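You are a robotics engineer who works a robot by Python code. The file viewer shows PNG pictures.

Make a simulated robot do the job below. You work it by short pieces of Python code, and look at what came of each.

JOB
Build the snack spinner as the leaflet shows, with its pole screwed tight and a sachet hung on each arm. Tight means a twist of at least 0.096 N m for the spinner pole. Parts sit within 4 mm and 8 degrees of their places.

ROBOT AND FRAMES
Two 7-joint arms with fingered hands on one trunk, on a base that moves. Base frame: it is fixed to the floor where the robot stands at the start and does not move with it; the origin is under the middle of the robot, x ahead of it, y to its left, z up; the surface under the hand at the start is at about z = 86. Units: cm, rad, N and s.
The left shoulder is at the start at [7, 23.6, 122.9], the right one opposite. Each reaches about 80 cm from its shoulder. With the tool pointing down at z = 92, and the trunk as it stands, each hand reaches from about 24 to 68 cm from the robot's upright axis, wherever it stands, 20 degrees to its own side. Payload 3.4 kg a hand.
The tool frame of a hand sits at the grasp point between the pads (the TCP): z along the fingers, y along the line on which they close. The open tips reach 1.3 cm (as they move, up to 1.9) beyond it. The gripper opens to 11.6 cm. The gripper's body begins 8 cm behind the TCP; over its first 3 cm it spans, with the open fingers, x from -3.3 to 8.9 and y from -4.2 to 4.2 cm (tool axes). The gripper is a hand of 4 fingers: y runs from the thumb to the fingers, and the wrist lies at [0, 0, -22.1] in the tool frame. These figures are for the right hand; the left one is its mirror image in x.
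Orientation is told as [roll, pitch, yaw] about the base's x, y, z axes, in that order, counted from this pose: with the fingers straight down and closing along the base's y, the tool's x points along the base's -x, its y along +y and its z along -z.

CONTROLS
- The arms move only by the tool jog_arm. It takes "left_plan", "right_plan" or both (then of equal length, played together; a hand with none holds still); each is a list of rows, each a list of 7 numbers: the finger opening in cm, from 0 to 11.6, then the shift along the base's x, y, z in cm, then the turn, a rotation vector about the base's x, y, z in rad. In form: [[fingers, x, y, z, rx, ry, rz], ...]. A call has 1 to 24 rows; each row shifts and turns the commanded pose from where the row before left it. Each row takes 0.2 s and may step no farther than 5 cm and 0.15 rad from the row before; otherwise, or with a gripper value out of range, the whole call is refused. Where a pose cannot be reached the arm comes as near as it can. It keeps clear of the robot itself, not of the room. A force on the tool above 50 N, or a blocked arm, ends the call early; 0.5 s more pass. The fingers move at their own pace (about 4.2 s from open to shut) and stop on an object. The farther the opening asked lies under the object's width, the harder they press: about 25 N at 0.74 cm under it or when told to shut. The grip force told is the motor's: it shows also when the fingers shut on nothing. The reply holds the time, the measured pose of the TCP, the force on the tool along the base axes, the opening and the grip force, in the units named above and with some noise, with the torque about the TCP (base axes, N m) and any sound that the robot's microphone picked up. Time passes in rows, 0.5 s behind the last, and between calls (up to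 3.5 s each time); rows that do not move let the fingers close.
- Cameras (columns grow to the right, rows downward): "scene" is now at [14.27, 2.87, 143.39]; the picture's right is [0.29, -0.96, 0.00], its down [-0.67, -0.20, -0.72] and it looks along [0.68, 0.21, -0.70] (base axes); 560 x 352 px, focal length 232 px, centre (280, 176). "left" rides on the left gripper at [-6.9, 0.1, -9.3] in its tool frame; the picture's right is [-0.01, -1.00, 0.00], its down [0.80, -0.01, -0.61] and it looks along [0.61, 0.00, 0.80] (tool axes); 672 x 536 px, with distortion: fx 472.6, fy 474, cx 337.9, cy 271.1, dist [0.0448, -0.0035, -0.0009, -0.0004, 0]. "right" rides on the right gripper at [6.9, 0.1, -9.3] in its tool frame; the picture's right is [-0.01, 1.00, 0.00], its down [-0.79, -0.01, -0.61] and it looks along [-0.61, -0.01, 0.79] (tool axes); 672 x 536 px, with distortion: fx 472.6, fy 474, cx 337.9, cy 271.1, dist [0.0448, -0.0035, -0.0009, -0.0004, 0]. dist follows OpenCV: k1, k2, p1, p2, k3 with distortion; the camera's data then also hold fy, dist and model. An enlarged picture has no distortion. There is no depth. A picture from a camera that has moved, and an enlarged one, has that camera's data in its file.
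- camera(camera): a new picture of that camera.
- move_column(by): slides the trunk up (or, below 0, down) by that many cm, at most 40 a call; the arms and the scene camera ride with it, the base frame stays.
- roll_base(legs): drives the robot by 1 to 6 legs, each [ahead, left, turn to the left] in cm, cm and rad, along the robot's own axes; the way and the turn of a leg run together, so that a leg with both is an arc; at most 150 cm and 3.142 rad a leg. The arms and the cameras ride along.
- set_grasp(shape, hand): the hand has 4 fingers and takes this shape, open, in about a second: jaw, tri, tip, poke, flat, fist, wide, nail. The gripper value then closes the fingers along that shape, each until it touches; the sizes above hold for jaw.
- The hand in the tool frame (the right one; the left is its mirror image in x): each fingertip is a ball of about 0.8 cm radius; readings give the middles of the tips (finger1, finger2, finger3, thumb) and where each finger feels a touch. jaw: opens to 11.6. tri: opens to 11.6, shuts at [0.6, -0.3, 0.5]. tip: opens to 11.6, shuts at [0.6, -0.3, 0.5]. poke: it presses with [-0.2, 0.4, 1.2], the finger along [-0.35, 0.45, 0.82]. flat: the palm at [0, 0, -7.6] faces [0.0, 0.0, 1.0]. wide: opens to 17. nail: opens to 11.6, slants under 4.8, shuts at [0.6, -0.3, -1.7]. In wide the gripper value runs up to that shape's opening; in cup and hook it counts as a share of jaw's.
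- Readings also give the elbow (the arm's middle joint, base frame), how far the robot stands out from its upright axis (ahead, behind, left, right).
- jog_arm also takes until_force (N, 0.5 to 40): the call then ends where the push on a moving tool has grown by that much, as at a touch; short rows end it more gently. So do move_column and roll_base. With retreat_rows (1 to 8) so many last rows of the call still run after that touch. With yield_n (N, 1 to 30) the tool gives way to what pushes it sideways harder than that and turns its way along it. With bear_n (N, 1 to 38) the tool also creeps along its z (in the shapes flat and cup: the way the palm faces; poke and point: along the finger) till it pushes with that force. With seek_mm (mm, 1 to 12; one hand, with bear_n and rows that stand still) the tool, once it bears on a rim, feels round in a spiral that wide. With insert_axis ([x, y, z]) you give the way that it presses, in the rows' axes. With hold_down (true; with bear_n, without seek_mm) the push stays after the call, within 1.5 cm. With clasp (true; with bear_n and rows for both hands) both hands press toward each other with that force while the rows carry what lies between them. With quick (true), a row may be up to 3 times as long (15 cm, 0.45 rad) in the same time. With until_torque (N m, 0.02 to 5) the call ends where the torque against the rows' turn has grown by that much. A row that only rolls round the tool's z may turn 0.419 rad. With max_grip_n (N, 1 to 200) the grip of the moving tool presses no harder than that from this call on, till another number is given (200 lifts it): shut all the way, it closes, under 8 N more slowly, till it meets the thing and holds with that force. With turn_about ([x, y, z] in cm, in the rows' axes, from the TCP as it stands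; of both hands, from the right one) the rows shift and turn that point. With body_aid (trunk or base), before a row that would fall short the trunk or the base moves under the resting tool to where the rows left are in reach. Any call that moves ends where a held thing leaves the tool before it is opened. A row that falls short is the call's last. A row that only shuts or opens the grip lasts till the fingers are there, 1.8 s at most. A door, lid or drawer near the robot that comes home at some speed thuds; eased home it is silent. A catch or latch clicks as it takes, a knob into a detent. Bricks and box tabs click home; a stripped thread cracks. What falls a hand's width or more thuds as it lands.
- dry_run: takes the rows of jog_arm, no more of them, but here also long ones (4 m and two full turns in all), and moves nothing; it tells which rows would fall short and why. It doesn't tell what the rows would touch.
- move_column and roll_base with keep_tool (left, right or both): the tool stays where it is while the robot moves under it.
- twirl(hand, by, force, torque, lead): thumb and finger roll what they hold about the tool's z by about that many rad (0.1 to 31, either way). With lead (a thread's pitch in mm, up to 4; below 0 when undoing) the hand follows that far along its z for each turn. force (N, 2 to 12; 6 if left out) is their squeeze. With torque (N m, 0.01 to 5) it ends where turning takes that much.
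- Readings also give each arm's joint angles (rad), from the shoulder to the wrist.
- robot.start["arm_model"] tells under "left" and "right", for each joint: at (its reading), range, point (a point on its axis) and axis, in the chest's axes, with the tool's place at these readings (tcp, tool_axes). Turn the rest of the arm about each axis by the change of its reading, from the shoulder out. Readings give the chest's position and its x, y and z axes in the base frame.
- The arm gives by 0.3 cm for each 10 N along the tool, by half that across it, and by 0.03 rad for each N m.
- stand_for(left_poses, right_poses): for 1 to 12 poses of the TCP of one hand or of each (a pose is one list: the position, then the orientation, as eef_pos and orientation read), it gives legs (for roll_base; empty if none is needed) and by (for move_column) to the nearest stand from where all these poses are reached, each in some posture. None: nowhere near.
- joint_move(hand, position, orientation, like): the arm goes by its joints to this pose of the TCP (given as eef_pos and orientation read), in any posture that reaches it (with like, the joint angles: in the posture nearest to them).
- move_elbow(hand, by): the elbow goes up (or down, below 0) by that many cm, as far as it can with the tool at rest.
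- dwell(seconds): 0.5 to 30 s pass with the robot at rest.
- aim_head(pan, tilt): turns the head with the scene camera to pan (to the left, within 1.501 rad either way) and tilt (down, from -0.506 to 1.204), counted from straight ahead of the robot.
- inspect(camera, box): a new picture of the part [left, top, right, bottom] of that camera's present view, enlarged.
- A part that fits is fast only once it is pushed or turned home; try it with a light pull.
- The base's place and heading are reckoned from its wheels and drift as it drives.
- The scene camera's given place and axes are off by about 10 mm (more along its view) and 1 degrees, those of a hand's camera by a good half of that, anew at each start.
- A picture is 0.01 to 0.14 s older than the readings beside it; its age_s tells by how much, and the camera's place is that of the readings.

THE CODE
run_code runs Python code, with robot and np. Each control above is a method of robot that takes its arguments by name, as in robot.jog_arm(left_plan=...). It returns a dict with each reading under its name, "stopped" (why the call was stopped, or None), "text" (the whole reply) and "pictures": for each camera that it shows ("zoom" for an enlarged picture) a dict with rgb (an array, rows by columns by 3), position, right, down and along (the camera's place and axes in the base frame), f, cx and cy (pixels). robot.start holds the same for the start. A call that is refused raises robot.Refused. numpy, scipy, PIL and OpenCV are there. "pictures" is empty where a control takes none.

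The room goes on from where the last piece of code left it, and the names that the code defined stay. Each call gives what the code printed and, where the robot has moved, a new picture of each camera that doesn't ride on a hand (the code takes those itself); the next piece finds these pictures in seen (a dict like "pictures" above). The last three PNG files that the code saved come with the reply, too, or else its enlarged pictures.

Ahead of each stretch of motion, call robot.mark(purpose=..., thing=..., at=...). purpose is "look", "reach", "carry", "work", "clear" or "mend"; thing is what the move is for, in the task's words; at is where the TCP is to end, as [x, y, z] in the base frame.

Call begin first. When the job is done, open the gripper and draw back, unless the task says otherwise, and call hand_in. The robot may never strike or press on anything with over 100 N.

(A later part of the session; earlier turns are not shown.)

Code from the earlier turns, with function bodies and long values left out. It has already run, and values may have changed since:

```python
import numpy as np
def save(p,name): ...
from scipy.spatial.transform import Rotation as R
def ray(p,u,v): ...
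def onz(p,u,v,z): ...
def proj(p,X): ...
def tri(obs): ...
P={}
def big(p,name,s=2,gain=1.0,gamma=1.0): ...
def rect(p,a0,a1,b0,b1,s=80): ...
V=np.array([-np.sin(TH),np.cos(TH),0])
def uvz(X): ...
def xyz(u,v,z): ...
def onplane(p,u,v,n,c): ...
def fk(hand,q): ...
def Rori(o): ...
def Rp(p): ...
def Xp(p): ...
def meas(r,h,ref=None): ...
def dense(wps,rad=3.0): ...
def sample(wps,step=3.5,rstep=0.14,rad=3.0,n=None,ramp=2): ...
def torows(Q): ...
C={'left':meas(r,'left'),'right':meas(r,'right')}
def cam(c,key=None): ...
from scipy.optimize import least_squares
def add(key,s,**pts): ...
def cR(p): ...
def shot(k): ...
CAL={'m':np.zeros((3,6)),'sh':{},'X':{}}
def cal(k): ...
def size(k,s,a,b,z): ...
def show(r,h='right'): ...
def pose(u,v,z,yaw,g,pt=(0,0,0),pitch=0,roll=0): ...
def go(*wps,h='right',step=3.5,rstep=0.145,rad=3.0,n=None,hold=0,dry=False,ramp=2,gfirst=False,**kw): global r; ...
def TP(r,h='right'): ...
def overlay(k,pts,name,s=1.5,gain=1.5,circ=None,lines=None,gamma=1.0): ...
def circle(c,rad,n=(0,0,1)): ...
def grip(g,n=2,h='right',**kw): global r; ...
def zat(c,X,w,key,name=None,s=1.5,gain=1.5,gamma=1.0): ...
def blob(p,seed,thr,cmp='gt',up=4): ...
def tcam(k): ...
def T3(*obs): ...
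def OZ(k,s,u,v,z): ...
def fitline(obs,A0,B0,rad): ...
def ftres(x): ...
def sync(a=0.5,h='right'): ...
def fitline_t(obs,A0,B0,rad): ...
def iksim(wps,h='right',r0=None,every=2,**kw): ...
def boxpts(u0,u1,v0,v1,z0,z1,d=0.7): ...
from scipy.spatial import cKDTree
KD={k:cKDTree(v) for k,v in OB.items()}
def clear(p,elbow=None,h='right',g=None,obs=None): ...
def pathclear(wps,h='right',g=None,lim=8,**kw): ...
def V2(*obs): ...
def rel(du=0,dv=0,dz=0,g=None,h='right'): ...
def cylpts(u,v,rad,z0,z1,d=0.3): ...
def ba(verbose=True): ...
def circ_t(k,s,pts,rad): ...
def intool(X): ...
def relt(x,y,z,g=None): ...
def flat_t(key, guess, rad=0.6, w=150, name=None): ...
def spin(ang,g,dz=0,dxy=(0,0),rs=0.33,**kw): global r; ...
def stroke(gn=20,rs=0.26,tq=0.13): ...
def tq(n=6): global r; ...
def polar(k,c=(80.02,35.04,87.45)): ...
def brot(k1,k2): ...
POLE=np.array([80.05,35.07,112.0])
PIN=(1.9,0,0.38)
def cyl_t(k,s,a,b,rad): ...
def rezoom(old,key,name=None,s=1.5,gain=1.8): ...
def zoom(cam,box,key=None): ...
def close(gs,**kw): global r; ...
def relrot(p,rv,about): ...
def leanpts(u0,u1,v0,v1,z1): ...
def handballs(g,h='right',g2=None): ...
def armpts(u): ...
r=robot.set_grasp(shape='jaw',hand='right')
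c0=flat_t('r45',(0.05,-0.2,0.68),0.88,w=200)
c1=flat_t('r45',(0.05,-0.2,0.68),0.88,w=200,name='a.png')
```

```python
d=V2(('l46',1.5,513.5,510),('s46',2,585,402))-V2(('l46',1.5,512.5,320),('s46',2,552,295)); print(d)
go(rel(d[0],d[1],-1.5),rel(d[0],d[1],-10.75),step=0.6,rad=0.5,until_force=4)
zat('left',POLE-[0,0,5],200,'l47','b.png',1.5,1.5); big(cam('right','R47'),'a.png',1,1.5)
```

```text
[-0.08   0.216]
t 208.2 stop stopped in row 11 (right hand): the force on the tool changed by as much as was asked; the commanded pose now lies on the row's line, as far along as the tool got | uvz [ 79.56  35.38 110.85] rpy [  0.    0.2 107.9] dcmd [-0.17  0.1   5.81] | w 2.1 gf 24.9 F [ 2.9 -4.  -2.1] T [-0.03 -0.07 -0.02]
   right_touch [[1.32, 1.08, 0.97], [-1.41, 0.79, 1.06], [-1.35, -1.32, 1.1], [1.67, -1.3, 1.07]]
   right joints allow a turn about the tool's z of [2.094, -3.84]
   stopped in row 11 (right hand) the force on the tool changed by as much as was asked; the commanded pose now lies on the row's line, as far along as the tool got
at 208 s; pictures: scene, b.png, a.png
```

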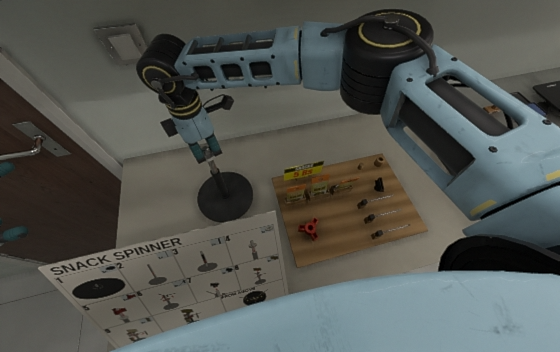

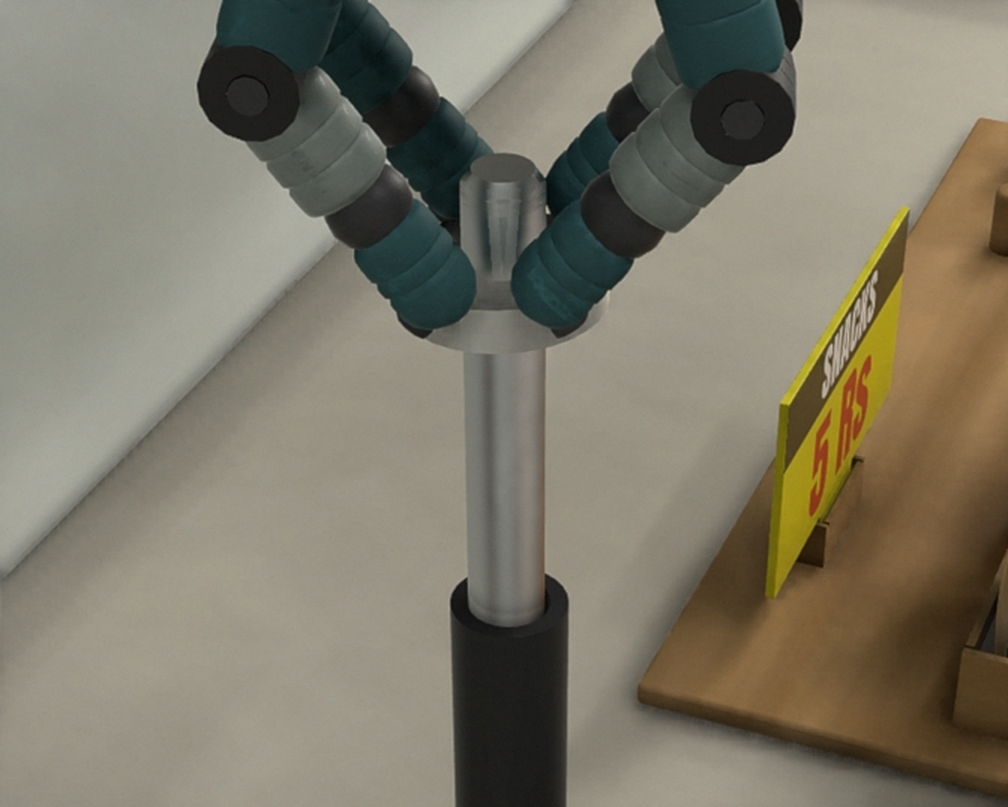

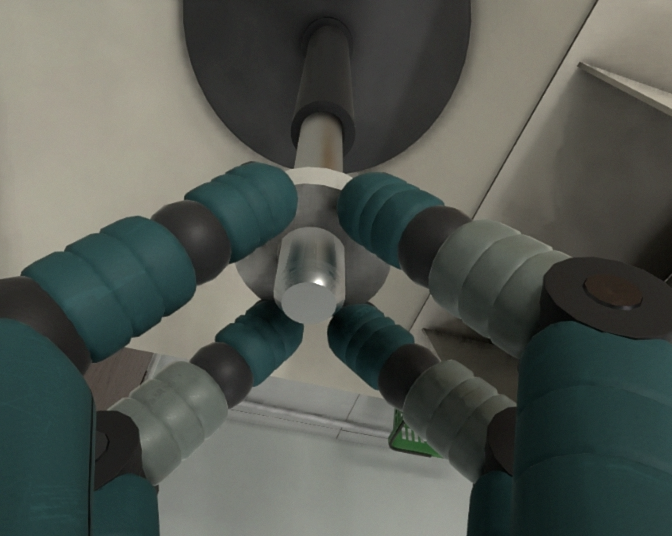

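```python
go(rel(0.14,-0.18,-0.2),rel(0.14,-0.18,-5.8),step=0.6,rad=0.2,until_force=7)
zat('left',POLE-[0,0,5],200,'l48','b.png',1.5,1.5)
```

```text
t 211.9 stop None | uvz [ 79.63  35.33 105.36] rpy [  0.    0.1 107.9] dcmd [-0.07  0.13  0.31] | w 2.04 gf 17.7 F [ 0.  -0.4 -1.1] T [ 0.02  0.03 -0.02]
   right_touch [[1.37, 1.06, 1.02], [-1.43, 0.8, 0.97], [-1.53, -1.25, 1.05], [1.7, -1.34, 1.05]]
   right joints allow a turn about the tool's z of [2.094, -3.84]
at 212 s; pictures: scene, b.png
```

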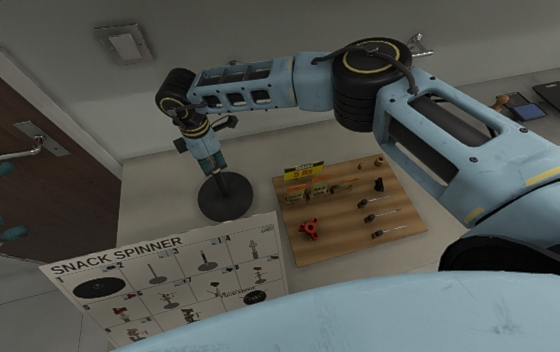

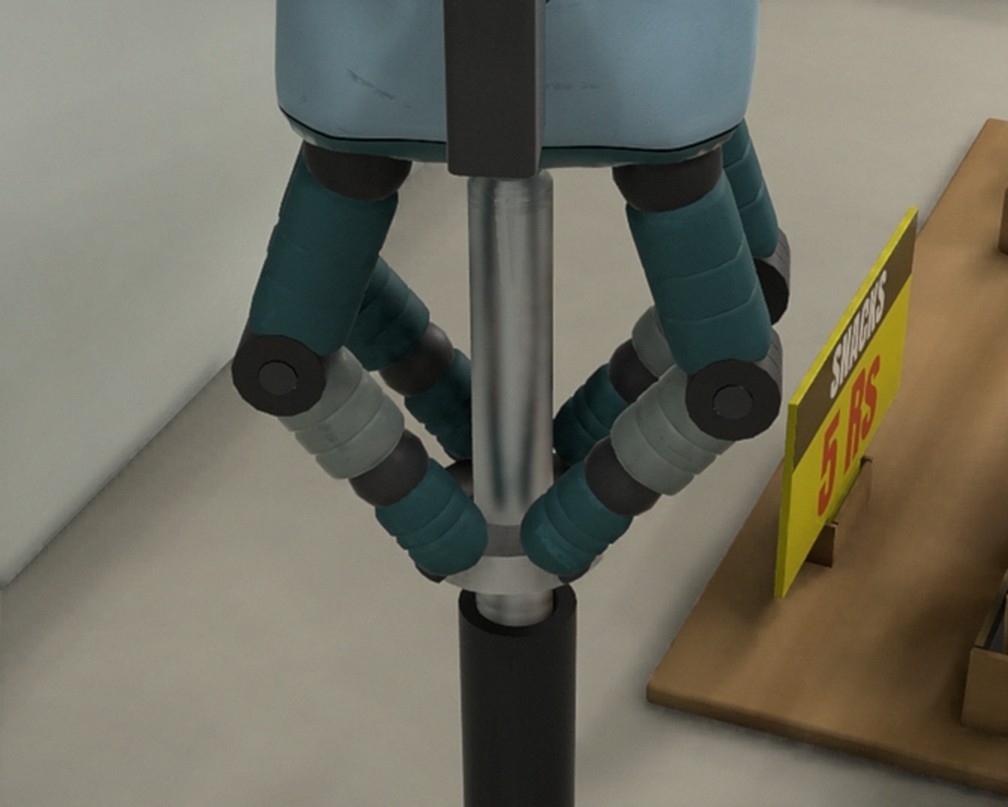

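```python
go(rel(dz=-0.6),n=2,ramp=0)
robot.mark(purpose="clear", thing="washer", at=list(xyz(*POLE[:2],116)))
grip(4.2,1)
zat('left',POLE-[0,0,9.5],112,'l49','b.png',1,1.5)
add('r39h',1.5,hub=(414.5,564)); ba(['hub'])
HB=CAL['X']['hub']
for n,pts in dict(A=[(108,356),(281,308),(234,485),(402,443)],B=[(843,541),(822,635),(612,526),(599,623)],C=[(137,710),(286,758)],hole=[(308,560),(521,565)],outer=[(223,545),(605,572)]).items():
    X=np.array([OZ('r39h',1.5,*q,HB[2])-HB for q in pts])[:,:2]; m=X[:2].mean(0)
    print(n,'az',np.degrees(np.arctan2(m[1],m[0])),'r',np.linalg.norm(m),'w',np.linalg.norm(X[0]-X[1]),'rin',np.linalg.norm(X[2:].mean(0)) if len(X)>2 else '')
X=OZ('r39h',1.5,843,541,HB[2]); print(uvz(onplane(cal('r39h'),837/1.5,269/1.5,V,X[1])))
print('inner B',[OZ('r39h',1.5,*q,HB[2]-0.25)-HB for q in ((639,580),(789,587))],[OZ('r39h',1.5,*q,HB[2])-HB for q in ((630,526),(823,540),(645,538),(635,617))])
```

```text
t 212.7 stop None | uvz [ 79.82  35.11 104.71] rpy [  0.    0.1 107.9] dcmd [ 0.12 -0.09  0.26] | w 2.04 gf 17.6 F [-0.5  0.7 -0.6] T [-0.01  0.   -0.01]
   right_touch [[1.43, 1.07, 0.94], [-1.45, 0.81, 1.08], [-1.44, -1.3, 1.12], [1.69, -1.3, 1.05]]
   right joints allow a turn about the tool's z of [2.094, -3.84]
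t 213.7 stop None | uvz [ 79.79  35.07 104.69] rpy [  0.    0.1 107.9] dcmd [ 0.09 -0.13  0.24] | w 4.17 gf 0.0 F [-0.6 -0.6  0. ] T [ 0.01 -0.01  0.02]
   left_mean force [-0.06, -0.15, 0.08]
   right_mean force [-0.08, 0.18, 0.01]
   right joints allow a turn about the tool's z of [2.094, -3.84]
[[1.82, 2.88, 0.42], [-1.88, 2.91, 0.48], [-1.86, -2.94, 0.35], [1.94, -2.91, 0.5]]
cam [ 6.972  0.446 -8.857] [0.0023, 0.0034, -0.0034] rms 0.89 outl []
hub [62.2  12.22 89.39] [0.06 0.07 0.08]
A az -49.19226788486755 r 3.4390477760733145 w 1.4849580663976187 rin 1.5703754934157492
B az -168.89358779735352 r 3.4352463695809 w 1.4522758972784449 rin 1.559654268258769
C az 71.35150730258177 r 3.424561330281186 w 1.46673739606106 rin 
hole az -80.52485721876573 r 0.022084331804403955 w 1.7308735692368011 rin 
outer az -81.40834744414877 r 0.08155841015488544 w 3.0992329345185854 rin 
[58.968 10.842 86.796]
inner B [array([-1.92 ,  0.109, -0.25 ]), array([-3.156, -0.165, -0.25 ])] [array([-1.526, -1.068,  0.   ]), array([-3.068, -1.339,  0.   ]), array([-1.689, -0.936,  0.   ]), array([-1.935,  0.247,  0.   ])]
at 214 s; pictures: scene, b.png
```

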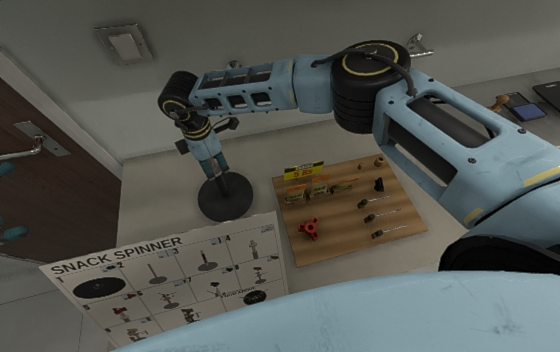

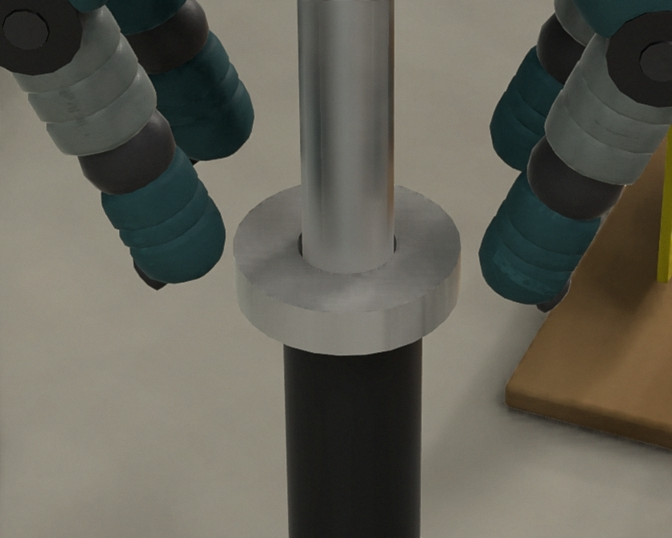

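```python
sync(0.7)
KD['pole']=cKDTree(np.vstack([cylpts(*POLE[:2],0.8,88,112),cylpts(*POLE[:2],1.24,88,102),cylpts(*POLE[:2],2,102,103)]))
HP=(1.9,0.935,0.38)
W=[rel(dz=11.5),pose(71,15,112,70,6.6,pitch=-15),pose(*HB[:2],88.3,41,6.6,(1.9,0.935,12),pitch=-35),pose(*HB[:2],88.3,41,6.6,(1.9,0.935,4.6),pitch=-35)]
pathclear(W,lim=6); iksim(W,every=4)
```

```text
{'leaf': (5.9, 37), 's3': (5.6, 60), 'hub': (1.4, 60), 'pole': (0.1, 0)} 61
0 [ 1.44 -0.06 -1.81  1.08 -1.58  1.31  0.84] elb [ 65.   9. 135.] wr [ 80.  35. 127.]
4 [ 1.61  0.01 -1.69  1.21 -1.48  1.47  0.89] elb [ 66.   8. 140.] wr [ 80.  35. 137.]
8 [ 1.6   0.62 -1.71  1.89 -1.55  1.29  1.35] elb [ 62.  -9. 139.] wr [ 74.  19. 135.]
12 [ 1.47  1.23 -1.84  2.36 -1.89  0.99  1.67] elb [ 50. -20. 137.] wr [ 64.   6. 129.]
16 [ 1.05  1.53 -2.13  2.45 -3.11  0.53  2.5 ] elb [ 41. -22. 136.] wr [ 50.   0. 117.]
19 [ 0.97  1.24 -2.12  2.22 -3.32  0.57  2.82] elb [ 47. -20. 131.] wr [ 52.   2. 111.]
at 214 s; pictures: none, as the robot has not moved
```

```python
HP=(1.9,-0.935,0.38)
W=[rel(dz=12),pose(71,17,112,104,6.6,pitch=-15),pose(*HB[:2],88.3,101.1,6.6,(1.9,-0.935,12),pitch=-35),pose(*HB[:2],88.3,101.1,6.6,(1.9,-0.935,4.6),pitch=-35)]
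pathclear(W+[pose(*HB[:2],88.3,101.1,6.6,HP,pitch=-35)],lim=6); iksim(W,every=4)
robot.mark(purpose="reach", thing="hub", at=list(xyz(*HB[:2],89.5)))
go(*W,hold=1)
print(r['right_joint angles'])
zat('right',HB-[0,0,1],330,'r50','a.png',1.5,1.8)
```

```text
{'s1': (3.9, 52), 's2': (4.7, 61), 's3': (4.1, 60), 'hub': (-0.6, 61), 'pole': (0.1, 0), 'h2': (4.1, 63), 'h3': (4.0, 63), 'a2': (5.7, 60), 'a3': (5.5, 60)} 64
0 [ 1.44 -0.06 -1.81  1.08 -1.58  1.31  0.84] elb [ 65.   9. 135.] wr [ 80.  35. 127.]
4 [ 1.61 -0.   -1.7   1.19 -1.49  1.47  0.87] elb [ 66.   8. 140.] wr [ 80.  35. 137.]
8 [ 1.58  0.56 -1.68  1.81 -1.49  1.34  0.96] elb [ 63.  -7. 139.] wr [ 75.  21. 136.]
12 [ 1.42  1.09 -1.74  2.12 -1.51  1.1   0.73] elb [ 53. -18. 136.] wr [ 70.   6. 129.]
16 [ 1.14  1.35 -1.85  2.02 -1.29  0.76  0.14] elb [ 46. -21. 134.] wr [ 65.  -5. 117.]
19 [ 1.04  1.18 -1.91  1.91 -1.34  0.6   0.17] elb [ 49. -19. 131.] wr [ 64.  -1. 111.]
t 218.7 stop None | uvz [61.57 10.83 93.26] rpy [ -0.1 -34.6 101. ] dcmd [ 0.08 -0.14  0.1 ] | w 6.57 gf 0.2 F [0.8 0.3 0.5] T [-0.01  0.    0.02]
   right joints allow a turn about the tool's z of [2.967, -3.142]
[1.031, 1.18, -1.902, 1.922, -1.367, 0.595, 0.197]
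at 219 s; pictures: scene, a.png
```

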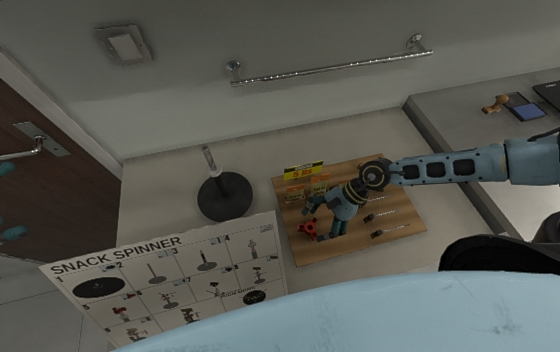

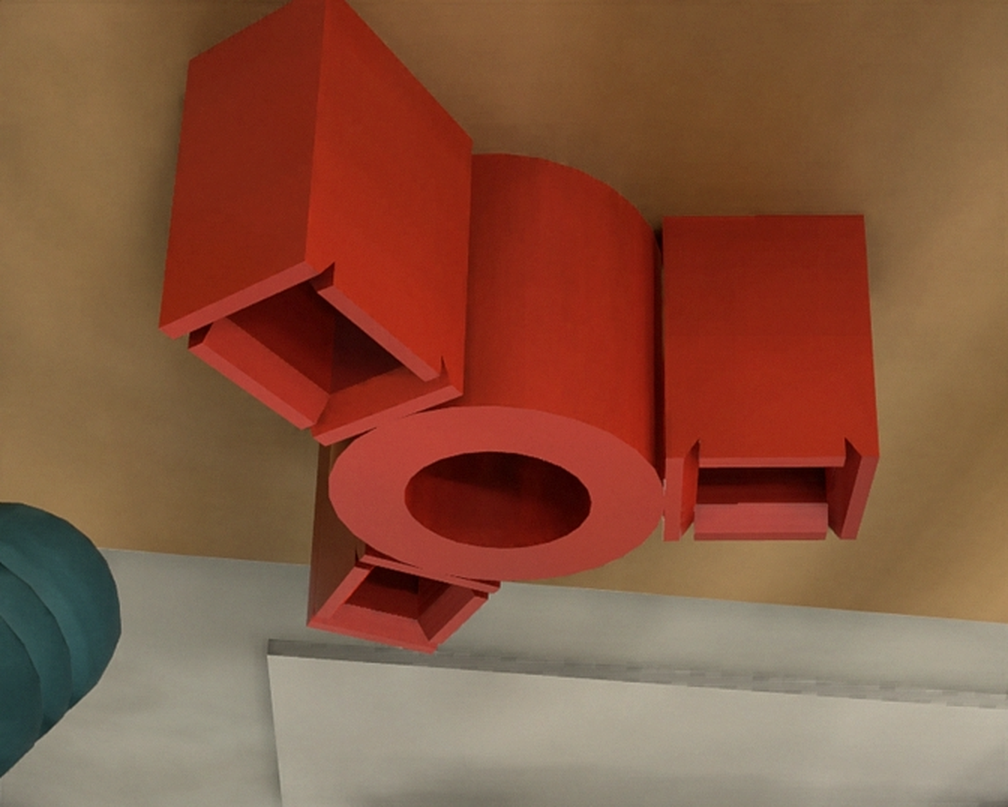

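```python
add('r50',1.5,hub=(498,502.5)); ba(['hub']); HB=CAL['X']['hub']; print(OZ('r50',1.5,498,502.5,HB[2]),CAL['sh'][shot('r50')])
sync(0.6)
go(pose(*HB[:2],88.15,101.1,6.2,HP,pitch=-35),step=1.5,hold=1)
close([5.7,5.3,4.95,4.6,4.25,3.85,3.85])
big(zoom('right',[80,90,560,474],'r51'),'a.png',1.5,1.8)
zat('left',HB,112,'l51','b.png',1.5,1.5)
```

```text
cam [ 6.988  0.45  -8.865] [0.0019, 0.0033, -0.0032] rms 0.89 outl []
hub [62.19 12.24 89.45] [0.05 0.07 0.08]
[62.194 12.247 89.45 ] [ 0.013 -0.081 -0.015  0.     0.     0.   ]
t 220.1 stop None | uvz [60.92 13.42 89.58] rpy [  0.1 -34.7 101. ] dcmd [-0.1   0.04  0.03] | w 6.24 gf 0.1 F [ 0.4  0.4 -0.4] T [ 0.01 -0.   -0.01]
   right joints allow a turn about the tool's z of [3.142, -3.142]
t 222.5 stop None | uvz [60.91 13.42 89.57] rpy [  0.1 -34.7 101. ] dcmd [-0.11  0.05  0.02] | w 4.13 gf 14.7 F [-0.8  0.2  0.3] T [-0.04 -0.02 -0.01]
   left_mean force [-0.03, 0.07, 0.04]
   right_mean force [-0.01, -0.08, 0.35]
   right_touch [[1.94, 2.4, 0.39], None, [-1.36, -2.3, 1.09], [1.93, -2.47, 0.38]]
   right joints allow a turn about the tool's z of [3.142, -3.142]
[[1.91, 3.03, 0.36], [-1.93, 2.12, 0.17], [-1.85, -2.13, 0.3], [1.88, -2.98, 0.39]]
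at 223 s; pictures: scene, a.png, b.png
```

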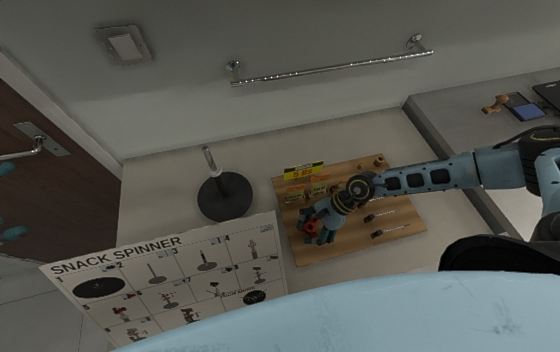

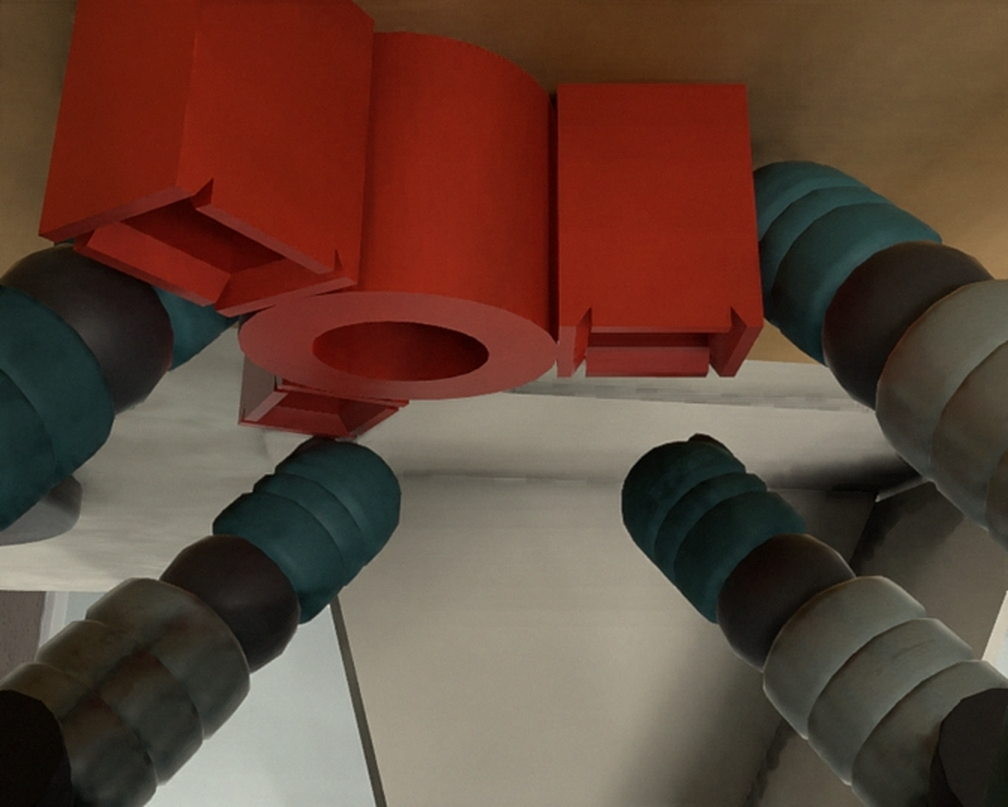

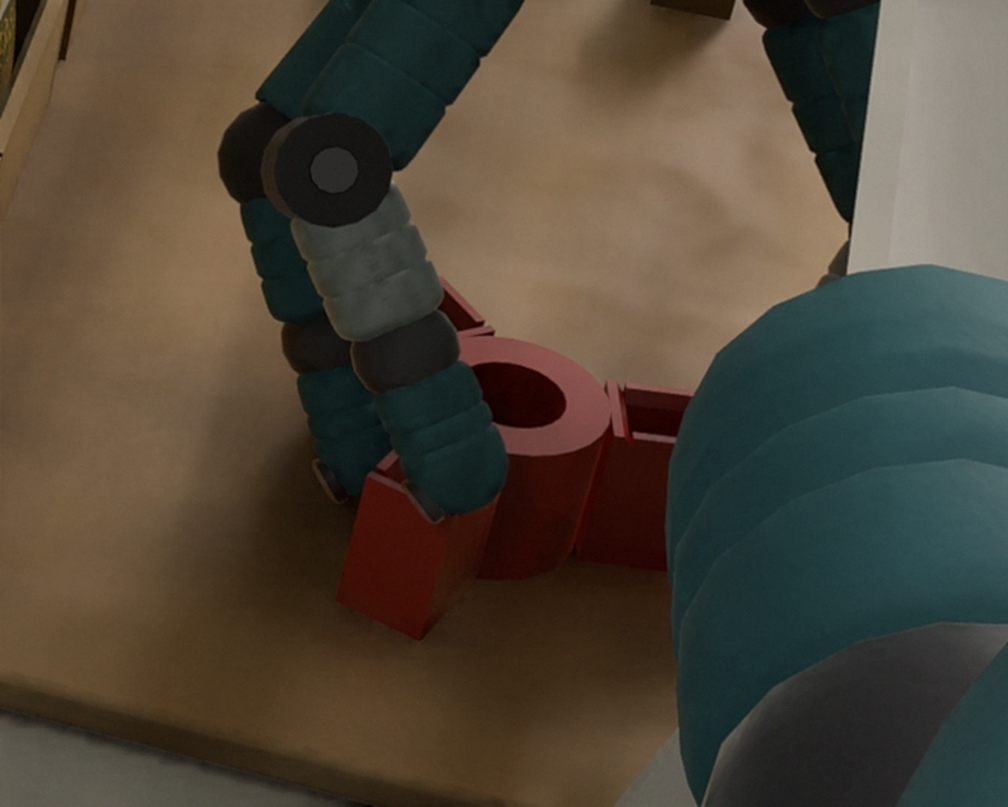

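```python
robot.mark(purpose="carry", thing="hub", at=list(xyz(*POLE[:2],105.5)))
HT=cyl_t('r51',1.5,(238,340),(557,345),1.56); print(HT)
del KD['hub']
go(rel(dz=5),step=1.5)
rezoom('r51','r52','c.png',1)
if not r['stopped']:
    W=[rel(2,0,9),pose(76,23,116,118,3.85,HT,pitch=-35),pose(*POLE[:2],115.8,128,3.85,HT,pitch=-35)]
    pathclear(W,lim=6)
    go(*W,step=3,rad=6,ramp=3,hold=1)
    rezoom('r51','r53','c.png',1.5)
    zat('left',POLE+[0,0,1.5],150,'l53','a.png',1.5,1.5); zat('scene',POLE+[0,0,1.5],93,'s53','b.png',2,1.5)
```

```text
[ 1.236 -0.987 -0.652]
t 224.4 stop None | uvz [60.91 13.54 94.53] rpy [  0.1 -34.7 101. ] dcmd [-0.11  0.17 -0.02] | w 4.19 gf 15.6 F [ 0.4 -0.5 -0.3] T [0.   0.   0.01]
   right_touch [[1.88, 2.38, 0.37], None, None, [1.87, -2.49, 0.41]]
   right joints allow a turn about the tool's z of [2.618, -3.316]
{'leaf': (5.4, 21), 's1': (5.2, 1), 's3': (4.3, 3), 'pole': (1.7, 41)} 45
t 229.5 stop None | uvz [ 78.24  35.58 115.9 ] rpy [ -0.1 -35.  127.9] dcmd [-0.18  0.02 -0.07] | w 4.12 gf 8.4 F [ 0.6 -0.3 -0.5] T [0.02 0.02 0.  ]
   right_touch [[1.85, 2.49, 0.5], None, None, [1.89, -2.4, 0.42]]
   right joints allow a turn about the tool's z of [3.316, -3.142]
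at 230 s; pictures: scene, c.png, a.png, b.png
```

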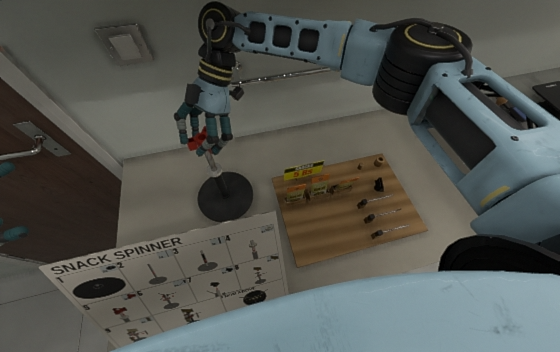

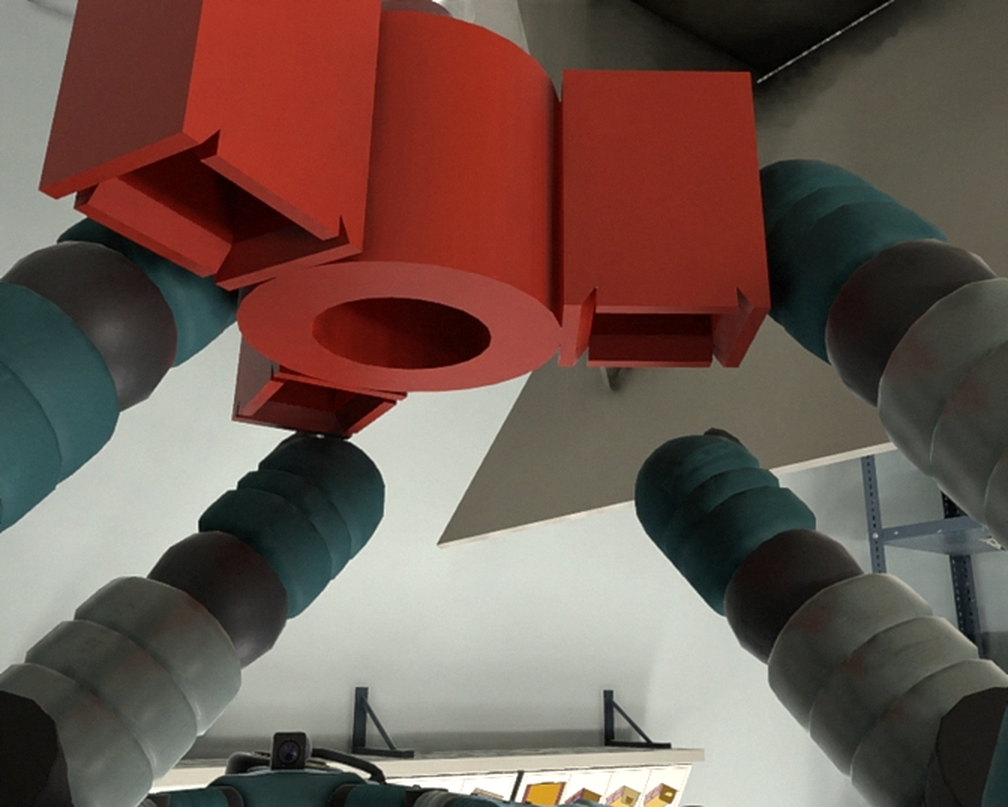

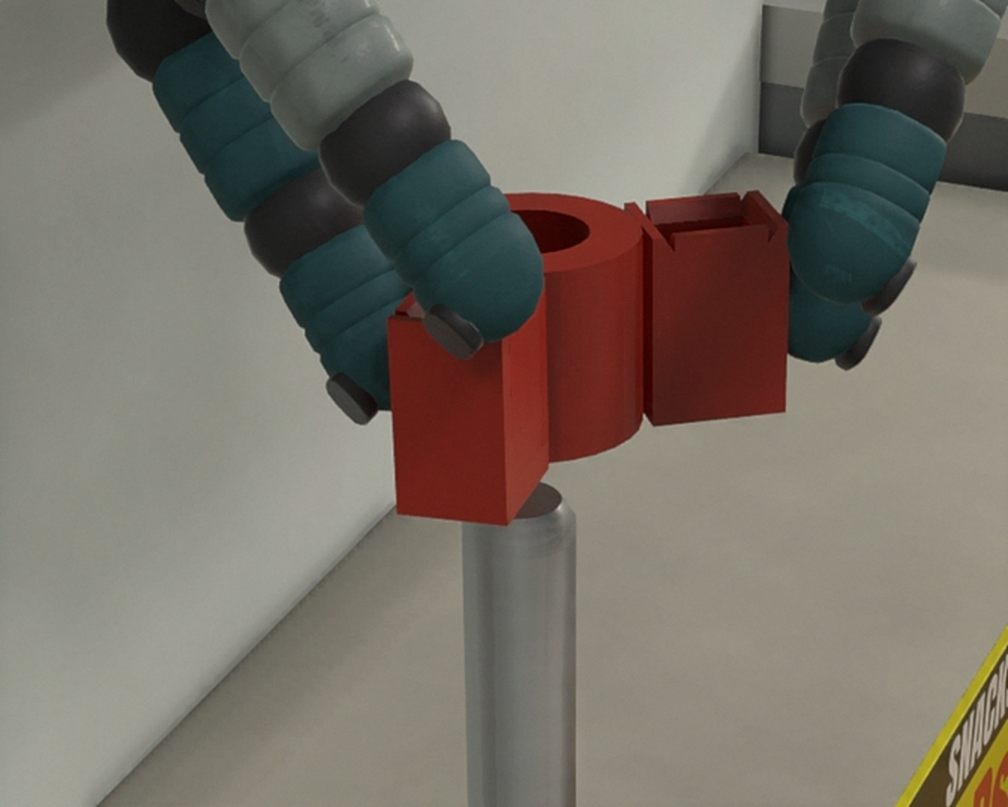

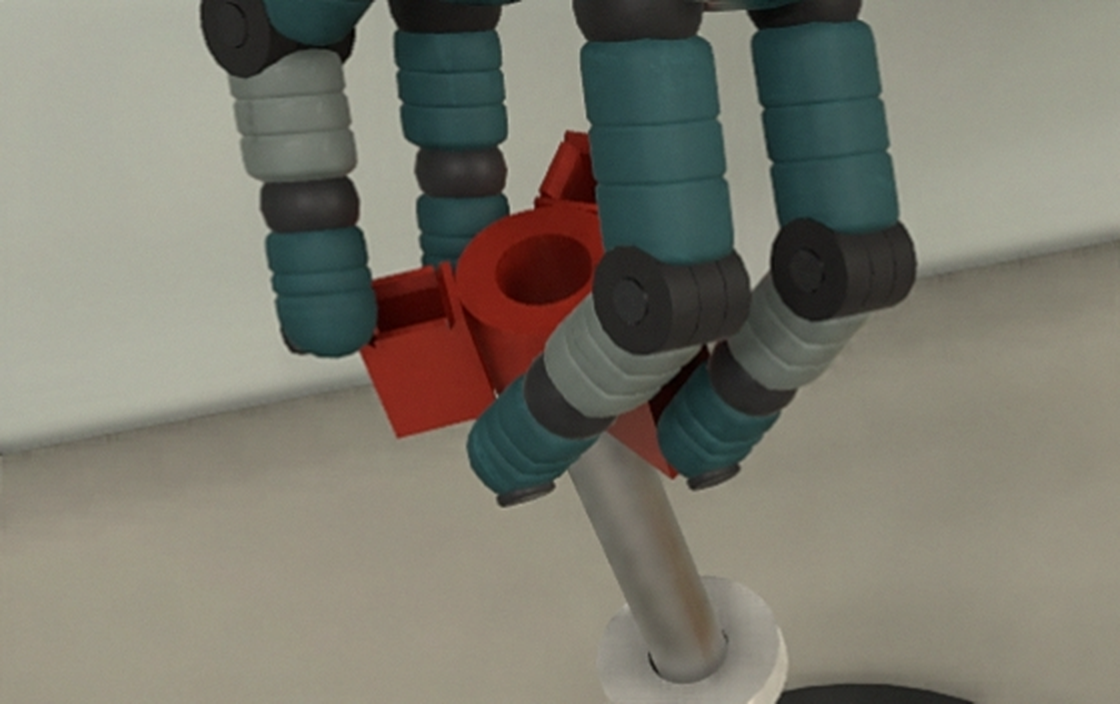

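```python
def pnp(obs,x0,rv0,tool=False):
    # obs: (key,scale,u,v,model point); returns origin, rotation (table frame, or tool frame)
    def res(x):
        Rm=R.from_rotvec(x[3:]); o=[]
        for k,s,u,v,m in obs:
            X=x[:3]+Rm.apply(m); o+=list((proj(tcam(k),X) if tool else proj(cal(k),xyz(*X)))-[(u+.5)/s-.5,(v+.5)/s-.5])
        return o
    s=least_squares(res,np.r_[x0,rv0],loss='soft_l1'); return s.x[:3],R.from_rotvec(s.x[3:]),np.round(s.fun,1)
oh=[('r53',1.5,*a) for a in [(770,309,(3.43,.735,0)),(738,366,(3.43,-.735,0)),(564,306,(1.565,.735,0)),(560,366,(1.565,-.735,0)),(751,72,(3.43,.735,-2.6)),(563,70,(1.565,.735,-2.6)),(39,189,(-2.352,2.603,0)),(183,131,(-1.078,3.338,0)),(361,251,(-.146,1.723,0)),(225,292,(-1.419,.988,0)),(232,418,(-2.352,-2.603,0))]]
X,Rh,e=pnp(oh,[80,35,115.8],[0,0,np.radians(218)]); print(X,Rh.apply([0,0,1]),Rh.as_euler('zyx',degrees=True),e)
ol=[('l53',1.5,*a) for a in [(786,411,(3.43,-.735,-2.6)),(653,426,(1.565,-.735,-2.6)),(788,227,(3.43,-.735,0)),(398,514,(-2.352,-2.603,-2.6)),(507,525,(-1.078,-3.338,-2.6)),(388,318,(-2.352,-2.603,0)),(757,191,(3.43,.735,0))]]+[('s53',2,*a) for a in [(543,270,(0,0,0)),(398,437,(-1.078,-3.338,-2.6)),(566,131,(-2.352,2.603,0))]]
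X2,Rh2,e=pnp(ol,[80,35,115.8],[0,0,np.radians(218)]); print(X2,Rh2.apply([0,0,1]),Rh2.as_euler('zyx',degrees=True),e)
print(fitline([('l53',1.5,463,530),('l53',1.5,576,530),('l53',1.5,468,800),('l53',1.5,576,800),('s53',2,572,480),('s53',2,670,500),('s53',2,640,630),('s53',2,715,610)],(80,35,107),(80,35,112),0.8))
```

```text
[ 79.966  34.904 115.75 ] [ 0.037 -0.04   0.999] [-143.491    2.149    2.283] [ 0.1 -0.7 -0.3  1.   1.  -0.4 -0.2 -0.3 -0.5  0.5  1.  -0.2 -0.3  0.1
 -0.3  0.9 -0.5 -0.1  1.9 -2.1 -0.4  0.6]
[ 79.907  34.733 115.786] [ 0.034 -0.048  0.998] [-143.047    1.92     2.743] [-1.2  0.5 -0.2  0.1  0.9 -1.2 -0.7 -0.4 -0.   0.2 -0.1 -0.1 -0.2 -0.8
  0.6  3.9  0.2  4.9 -0.   3.4]
(array([ 79.896,  35.007, 107.   ]), array([ 79.901,  34.982, 112.   ]), array([-0.01, -0.01, -0.  , -0.  ,  0.  ,  0.  ,  0.01,  0.01]))
at 230 s; pictures: none, as the robot has not moved
```

```python
p=relrot(rel(0.1,0.13,-0.7),[-0.044,-0.035,0],[80,35,112.5])
go(p,n=3,hold=1)
rezoom('l53','l54','a.png',1,1.5); rezoom('s53','s54','b.png',2,1.5); rezoom('r51','r54','c.png',1.5)
```

```text
t 231.0 stop None | uvz [ 78.36  36.06 115.04] rpy [  0.  -31.6 127.8] dcmd [-0.07  0.25 -0.15] | w 3.92 gf 2.0 F [ 0.6 -0.7 -0.5] T [-0.   -0.02  0.01]
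   right_touch [[1.88, 2.5, 0.55], None, None, [1.83, -2.42, 0.47]]
   right joints allow a turn about the tool's z of [3.142, -3.142]
at 231 s; pictures: scene, a.png, b.png, c.png
```

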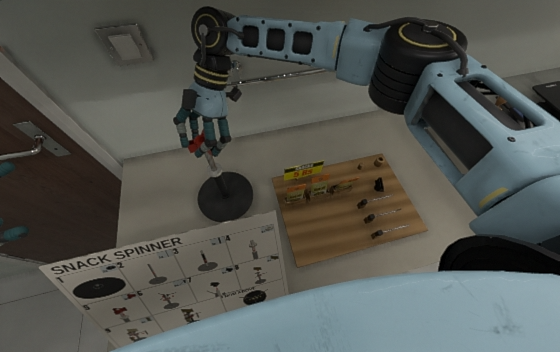

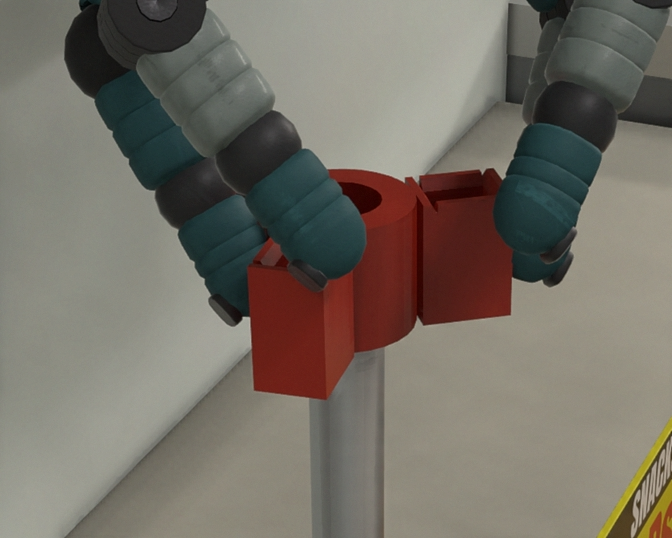

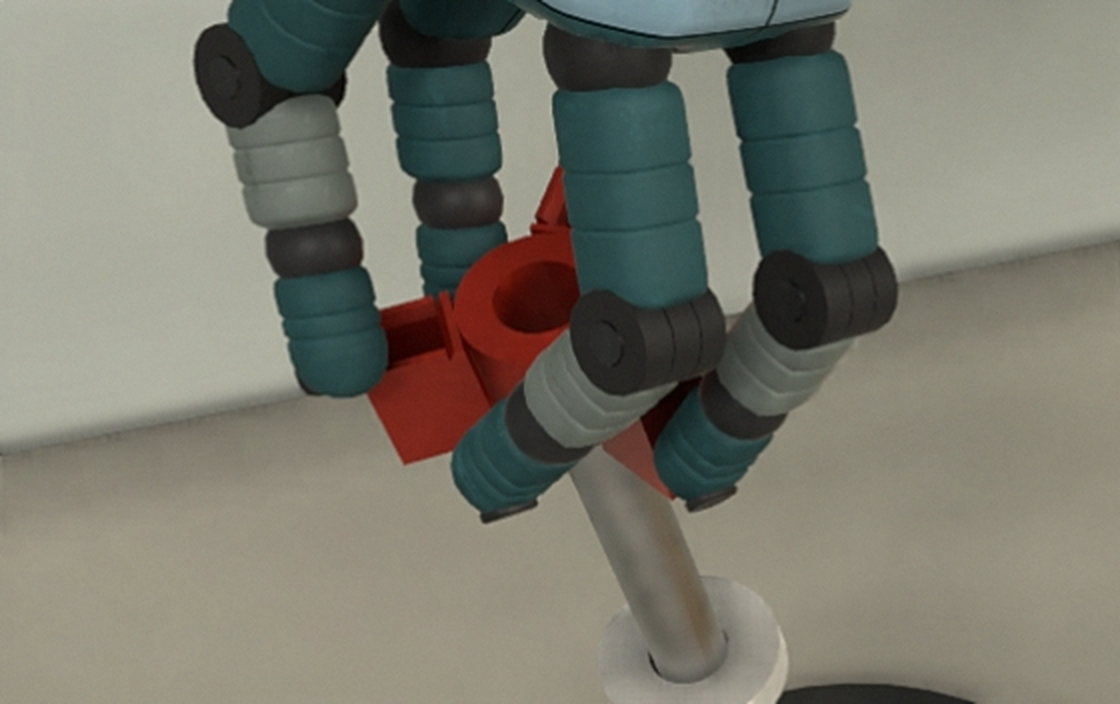

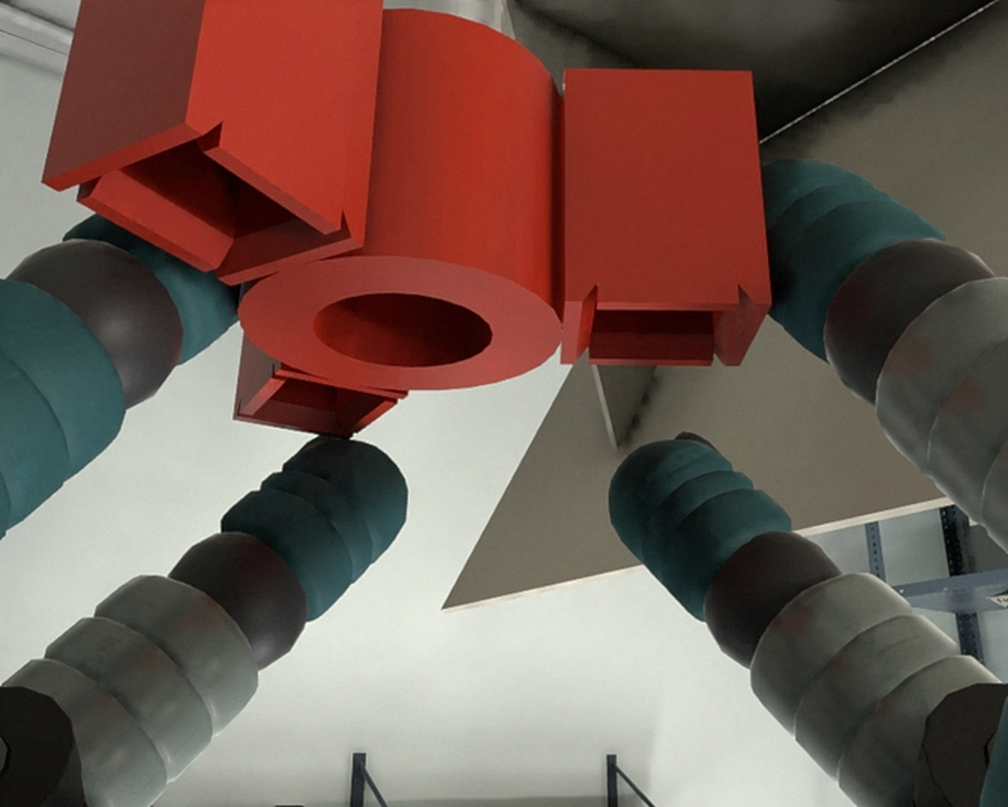

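```python
ol=[('l54',1,*a) for a in [(511,315,(3.43,-.735,-2.6)),(423,325,(1.565,-.735,-2.6)),(254,390,(-2.352,-2.603,-2.6)),(326,399,(-1.078,-3.338,-2.6)),(249,264,(-2.352,-2.603,0)),(494,169,(3.43,.735,0))]]+[('s54',2,*a) for a in [(541,297,(0,0,0)),(405,463,(-1.078,-3.338,-2.6))]]
X2,Rh2,e=pnp(ol,[80,35,115.8],[0,0,np.radians(218)]); bt=X2+Rh2.apply([0,0,-2.6]); print(X2,bt,Rh2.apply([0,0,1]),e)
A,B,e=fitline([('l54',1,310,400),('l54',1,384.5,380),('l54',1,312.5,535),('l54',1,384.5,535),('s54',2,572,480),('s54',2,670,500),('s54',2,640,630),('s54',2,715,610)],(80,35,107),(80,35,112),0.8); print(B)
d=B[:2]-(bt[:2]+X2[:2])/2; print(d)
if np.linalg.norm(d)<0.35:
    go(rel(d[0],d[1],-0.3,g=3.5),rel(d[0],d[1],-8.6,g=3.5),step=0.55,rad=0.1,until_force=7,gfirst=True)
    if not r['stopped']: go(rel(dz=-1.4),step=0.16,ramp=0,until_force=3)
    zat('left',POLE-[0,0,7],150,'l55','a.png',1.5,1.5)
```

```text
[ 80.013  35.012 114.947] [ 79.994  35.042 112.347] [ 0.008 -0.012  1.   ] [-0.6  0.4  0.3  0.2 -0.2 -1.1  0.1 -0.3 -0.4  0.3 -0.1 -0.9  0.3  4.3
  0.   4.8]
[ 79.892  34.99  112.   ]
[-0.111 -0.037]
t 235.5 stop None | uvz [ 78.09  35.83 106.58] rpy [  0.  -31.6 127.8] dcmd [-0.22  0.07 -0.01] | w 3.7 gf 8.6 F [-0.5  0.3  0. ] T [0.01 0.01 0.02]
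   right_touch [[1.88, 2.51, 0.5], None, None, [1.88, -2.39, 0.48]]
   right joints allow a turn about the tool's z of [3.316, -3.142]
t 237.9 stop stopped in row 9 (right hand): the force on the tool changed by as much as was asked; the commanded pose now lies on the row's line, as far along as the tool got | uvz [ 78.25  35.94 105.61] rpy [  0.  -31.6 127.8] dcmd [-0.06  0.17  0.42] | w 3.72 gf 8.0 F [-0.9 -0.4  0.3] T [-0.05  0.03  0.02]
   right_touch [[1.89, 2.48, 0.55], None, None, [1.92, -2.42, 0.43]]
   right joints allow a turn about the tool's z of [3.316, -3.142]
   stopped in row 9 (right hand) the force on the tool changed by as much as was asked; the commanded pose now lies on the row's line, as far along as the tool got
at 238 s; pictures: scene, a.png
```

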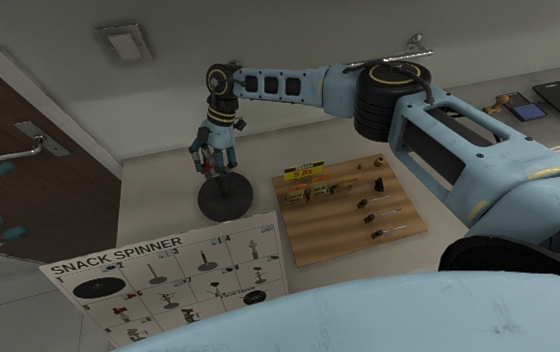

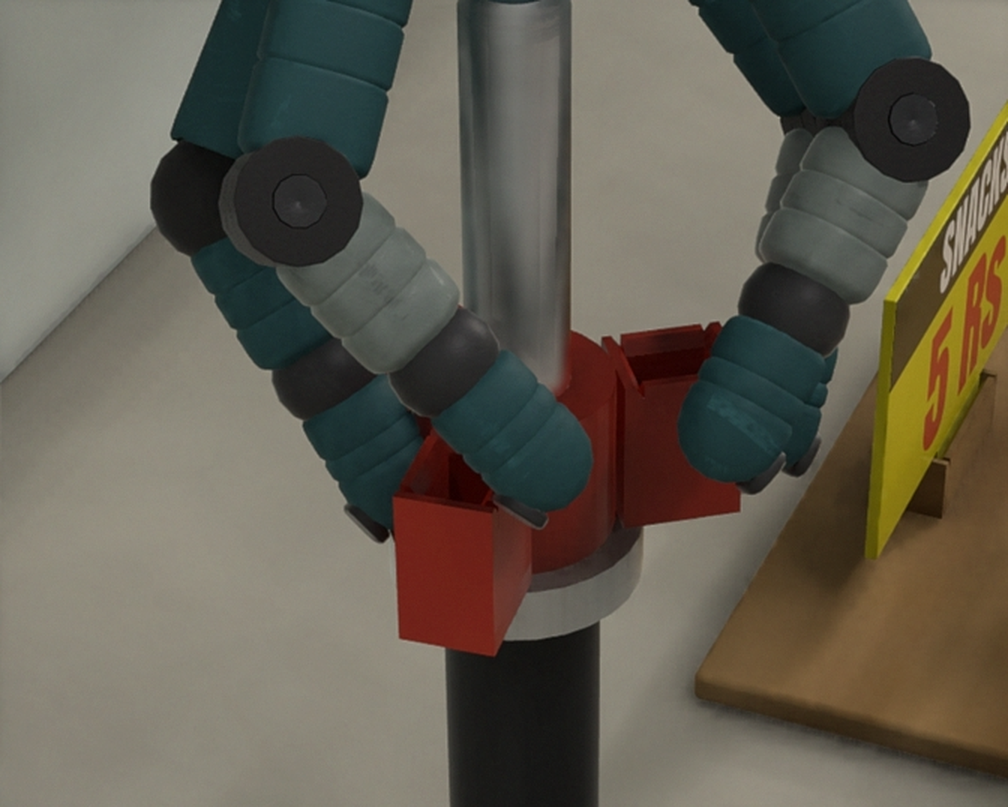

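```python
robot.mark(purpose="work", thing="hub", at=list(xyz(*C['right'][:3])))
go(relrot(C['right'],[0,0,np.radians(-11)],POLE),n=3,until_torque=0.12)
robot.mark(purpose="clear", thing="hub", at=list(xyz(82,30,117)))
grip(6.4,1)
zat('left',POLE-[0,0,7],150,'l56','a.png',1,1.5)
for i,u in ((1,55.6),(2,60.6),(3,65.6)):
    print(i,{k:v for k,v in clear(pose(u,-6.05,90.3,270,2.6,PIN,pitch=-14)).items() if v<4})
for yw in (207,327,87):
    q=POLE[:2]+2.6*np.array([np.cos(np.radians(yw)),np.sin(np.radians(yw))]); p=pose(*q,106.7,yw,2.6,PIN,pitch=-14)
    print(yw,{k:v for k,v in clear(p).items() if v<4}); iksim([p],every=100); go(p,dry=True)
```

```text
t 239.1 stop None | uvz [ 78.49  36.24 105.58] rpy [ -0.1 -31.5 117.1] dcmd [ 0.04 -0.03 -0.03] | w 3.67 gf 8.6 F [0.6 0.3 0.9] T [ 0.03 -0.01  0.01]
   right_touch [[1.82, 2.43, 0.51], None, None, [1.93, -2.45, 0.39]]
   right joints allow a turn about the tool's z of [2.793, -3.316]
t 240.4 stop None | uvz [ 78.48  36.25 105.6 ] rpy [ -0.1 -31.5 117.1] dcmd [ 0.03 -0.02 -0.01] | w 6.44 gf 0.1 F [-0.2  0.   0.3] T [-0.02 -0.01  0.02]
   left_mean force [-0.07, 0.17, -0.25]
   right_mean force [0.01, 0.16, -0.42]
   right joints allow a turn about the tool's z of [2.793, -3.316]
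[[1.84, 4.1, 0.5], [-1.99, 3.97, 0.39], [-1.82, -3.91, 0.46], [1.87, -4.1, 0.54]]
1 {'a1': 0.6, 'a2': 0.6}
2 {'a1': 0.6, 'a2': 0.6, 'a3': 0.6}
3 {'s1': -0.2, 'clip': 1.6, 'h1': 2.7, 'a2': 0.6, 'a3': 0.6}
207 {'pole': 1.8}
0 [ 1.33  0.18 -1.69  1.13 -1.18  1.1   0.32] elb [ 65.   3. 132.] wr [ 84.  26. 124.]
14 [ 1.49 -0.08 -1.8   1.02 -1.38  1.54 -0.95] elb [ 65.  10. 136.] wr [ 81.  36. 129.]
14 every row is in reach
right fingertips at the last pose, as now bent (base frame): [[73.9, 42.1, 106.5], [70.8, 40.1, 107.5], [66.2, 46.4, 107.4], [69.1, 48.8, 106.5]]
327 {'pole': 1.8}
0 [ 1.33  0.18 -1.69  1.13 -1.18  1.1   0.32] elb [ 65.   3. 132.] wr [ 84.  26. 124.]
29 [ 17.5  -27.73 -27.93  11.83  37.16   5.29  25.02] elb [ 61.  18. 147.] wr [ 79.  36. 129.]
28 right hand would fall short: row 4, 5, 6, 7, 8, 9, 10, 11, 12, 13, 14, 15 (row 4: the arm is stretched; short by 0.7 cm and 0.297 rad; another posture of the arm reaches the last pose; with body_aid the robot looks for a place from which the rows are in reach)
right fingertips at the last pose, as now bent (base frame): [[77.7, 49.6, 106.5], [81.0, 48.0, 107.5], [77.8, 40.8, 107.4], [74.3, 42.2, 106.5]]
87 {'pole': 1.8}
0 [ 1.33  0.18 -1.69  1.13 -1.18  1.1   0.32] elb [ 65.   3. 132.] wr [ 84.  26. 124.]
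7 [ 1.55 -0.02 -1.87  1.15 -1.37  1.06  1.17] elb [ 66.   8. 137.] wr [ 80.  34. 129.]
7 every row is in reach
right fingertips at the last pose, as now bent (base frame): [[69.3, 49.2, 106.5], [69.1, 52.9, 107.5], [76.9, 53.7, 107.4], [77.4, 50.0, 106.5]]
at 240 s; pictures: scene, a.png
```

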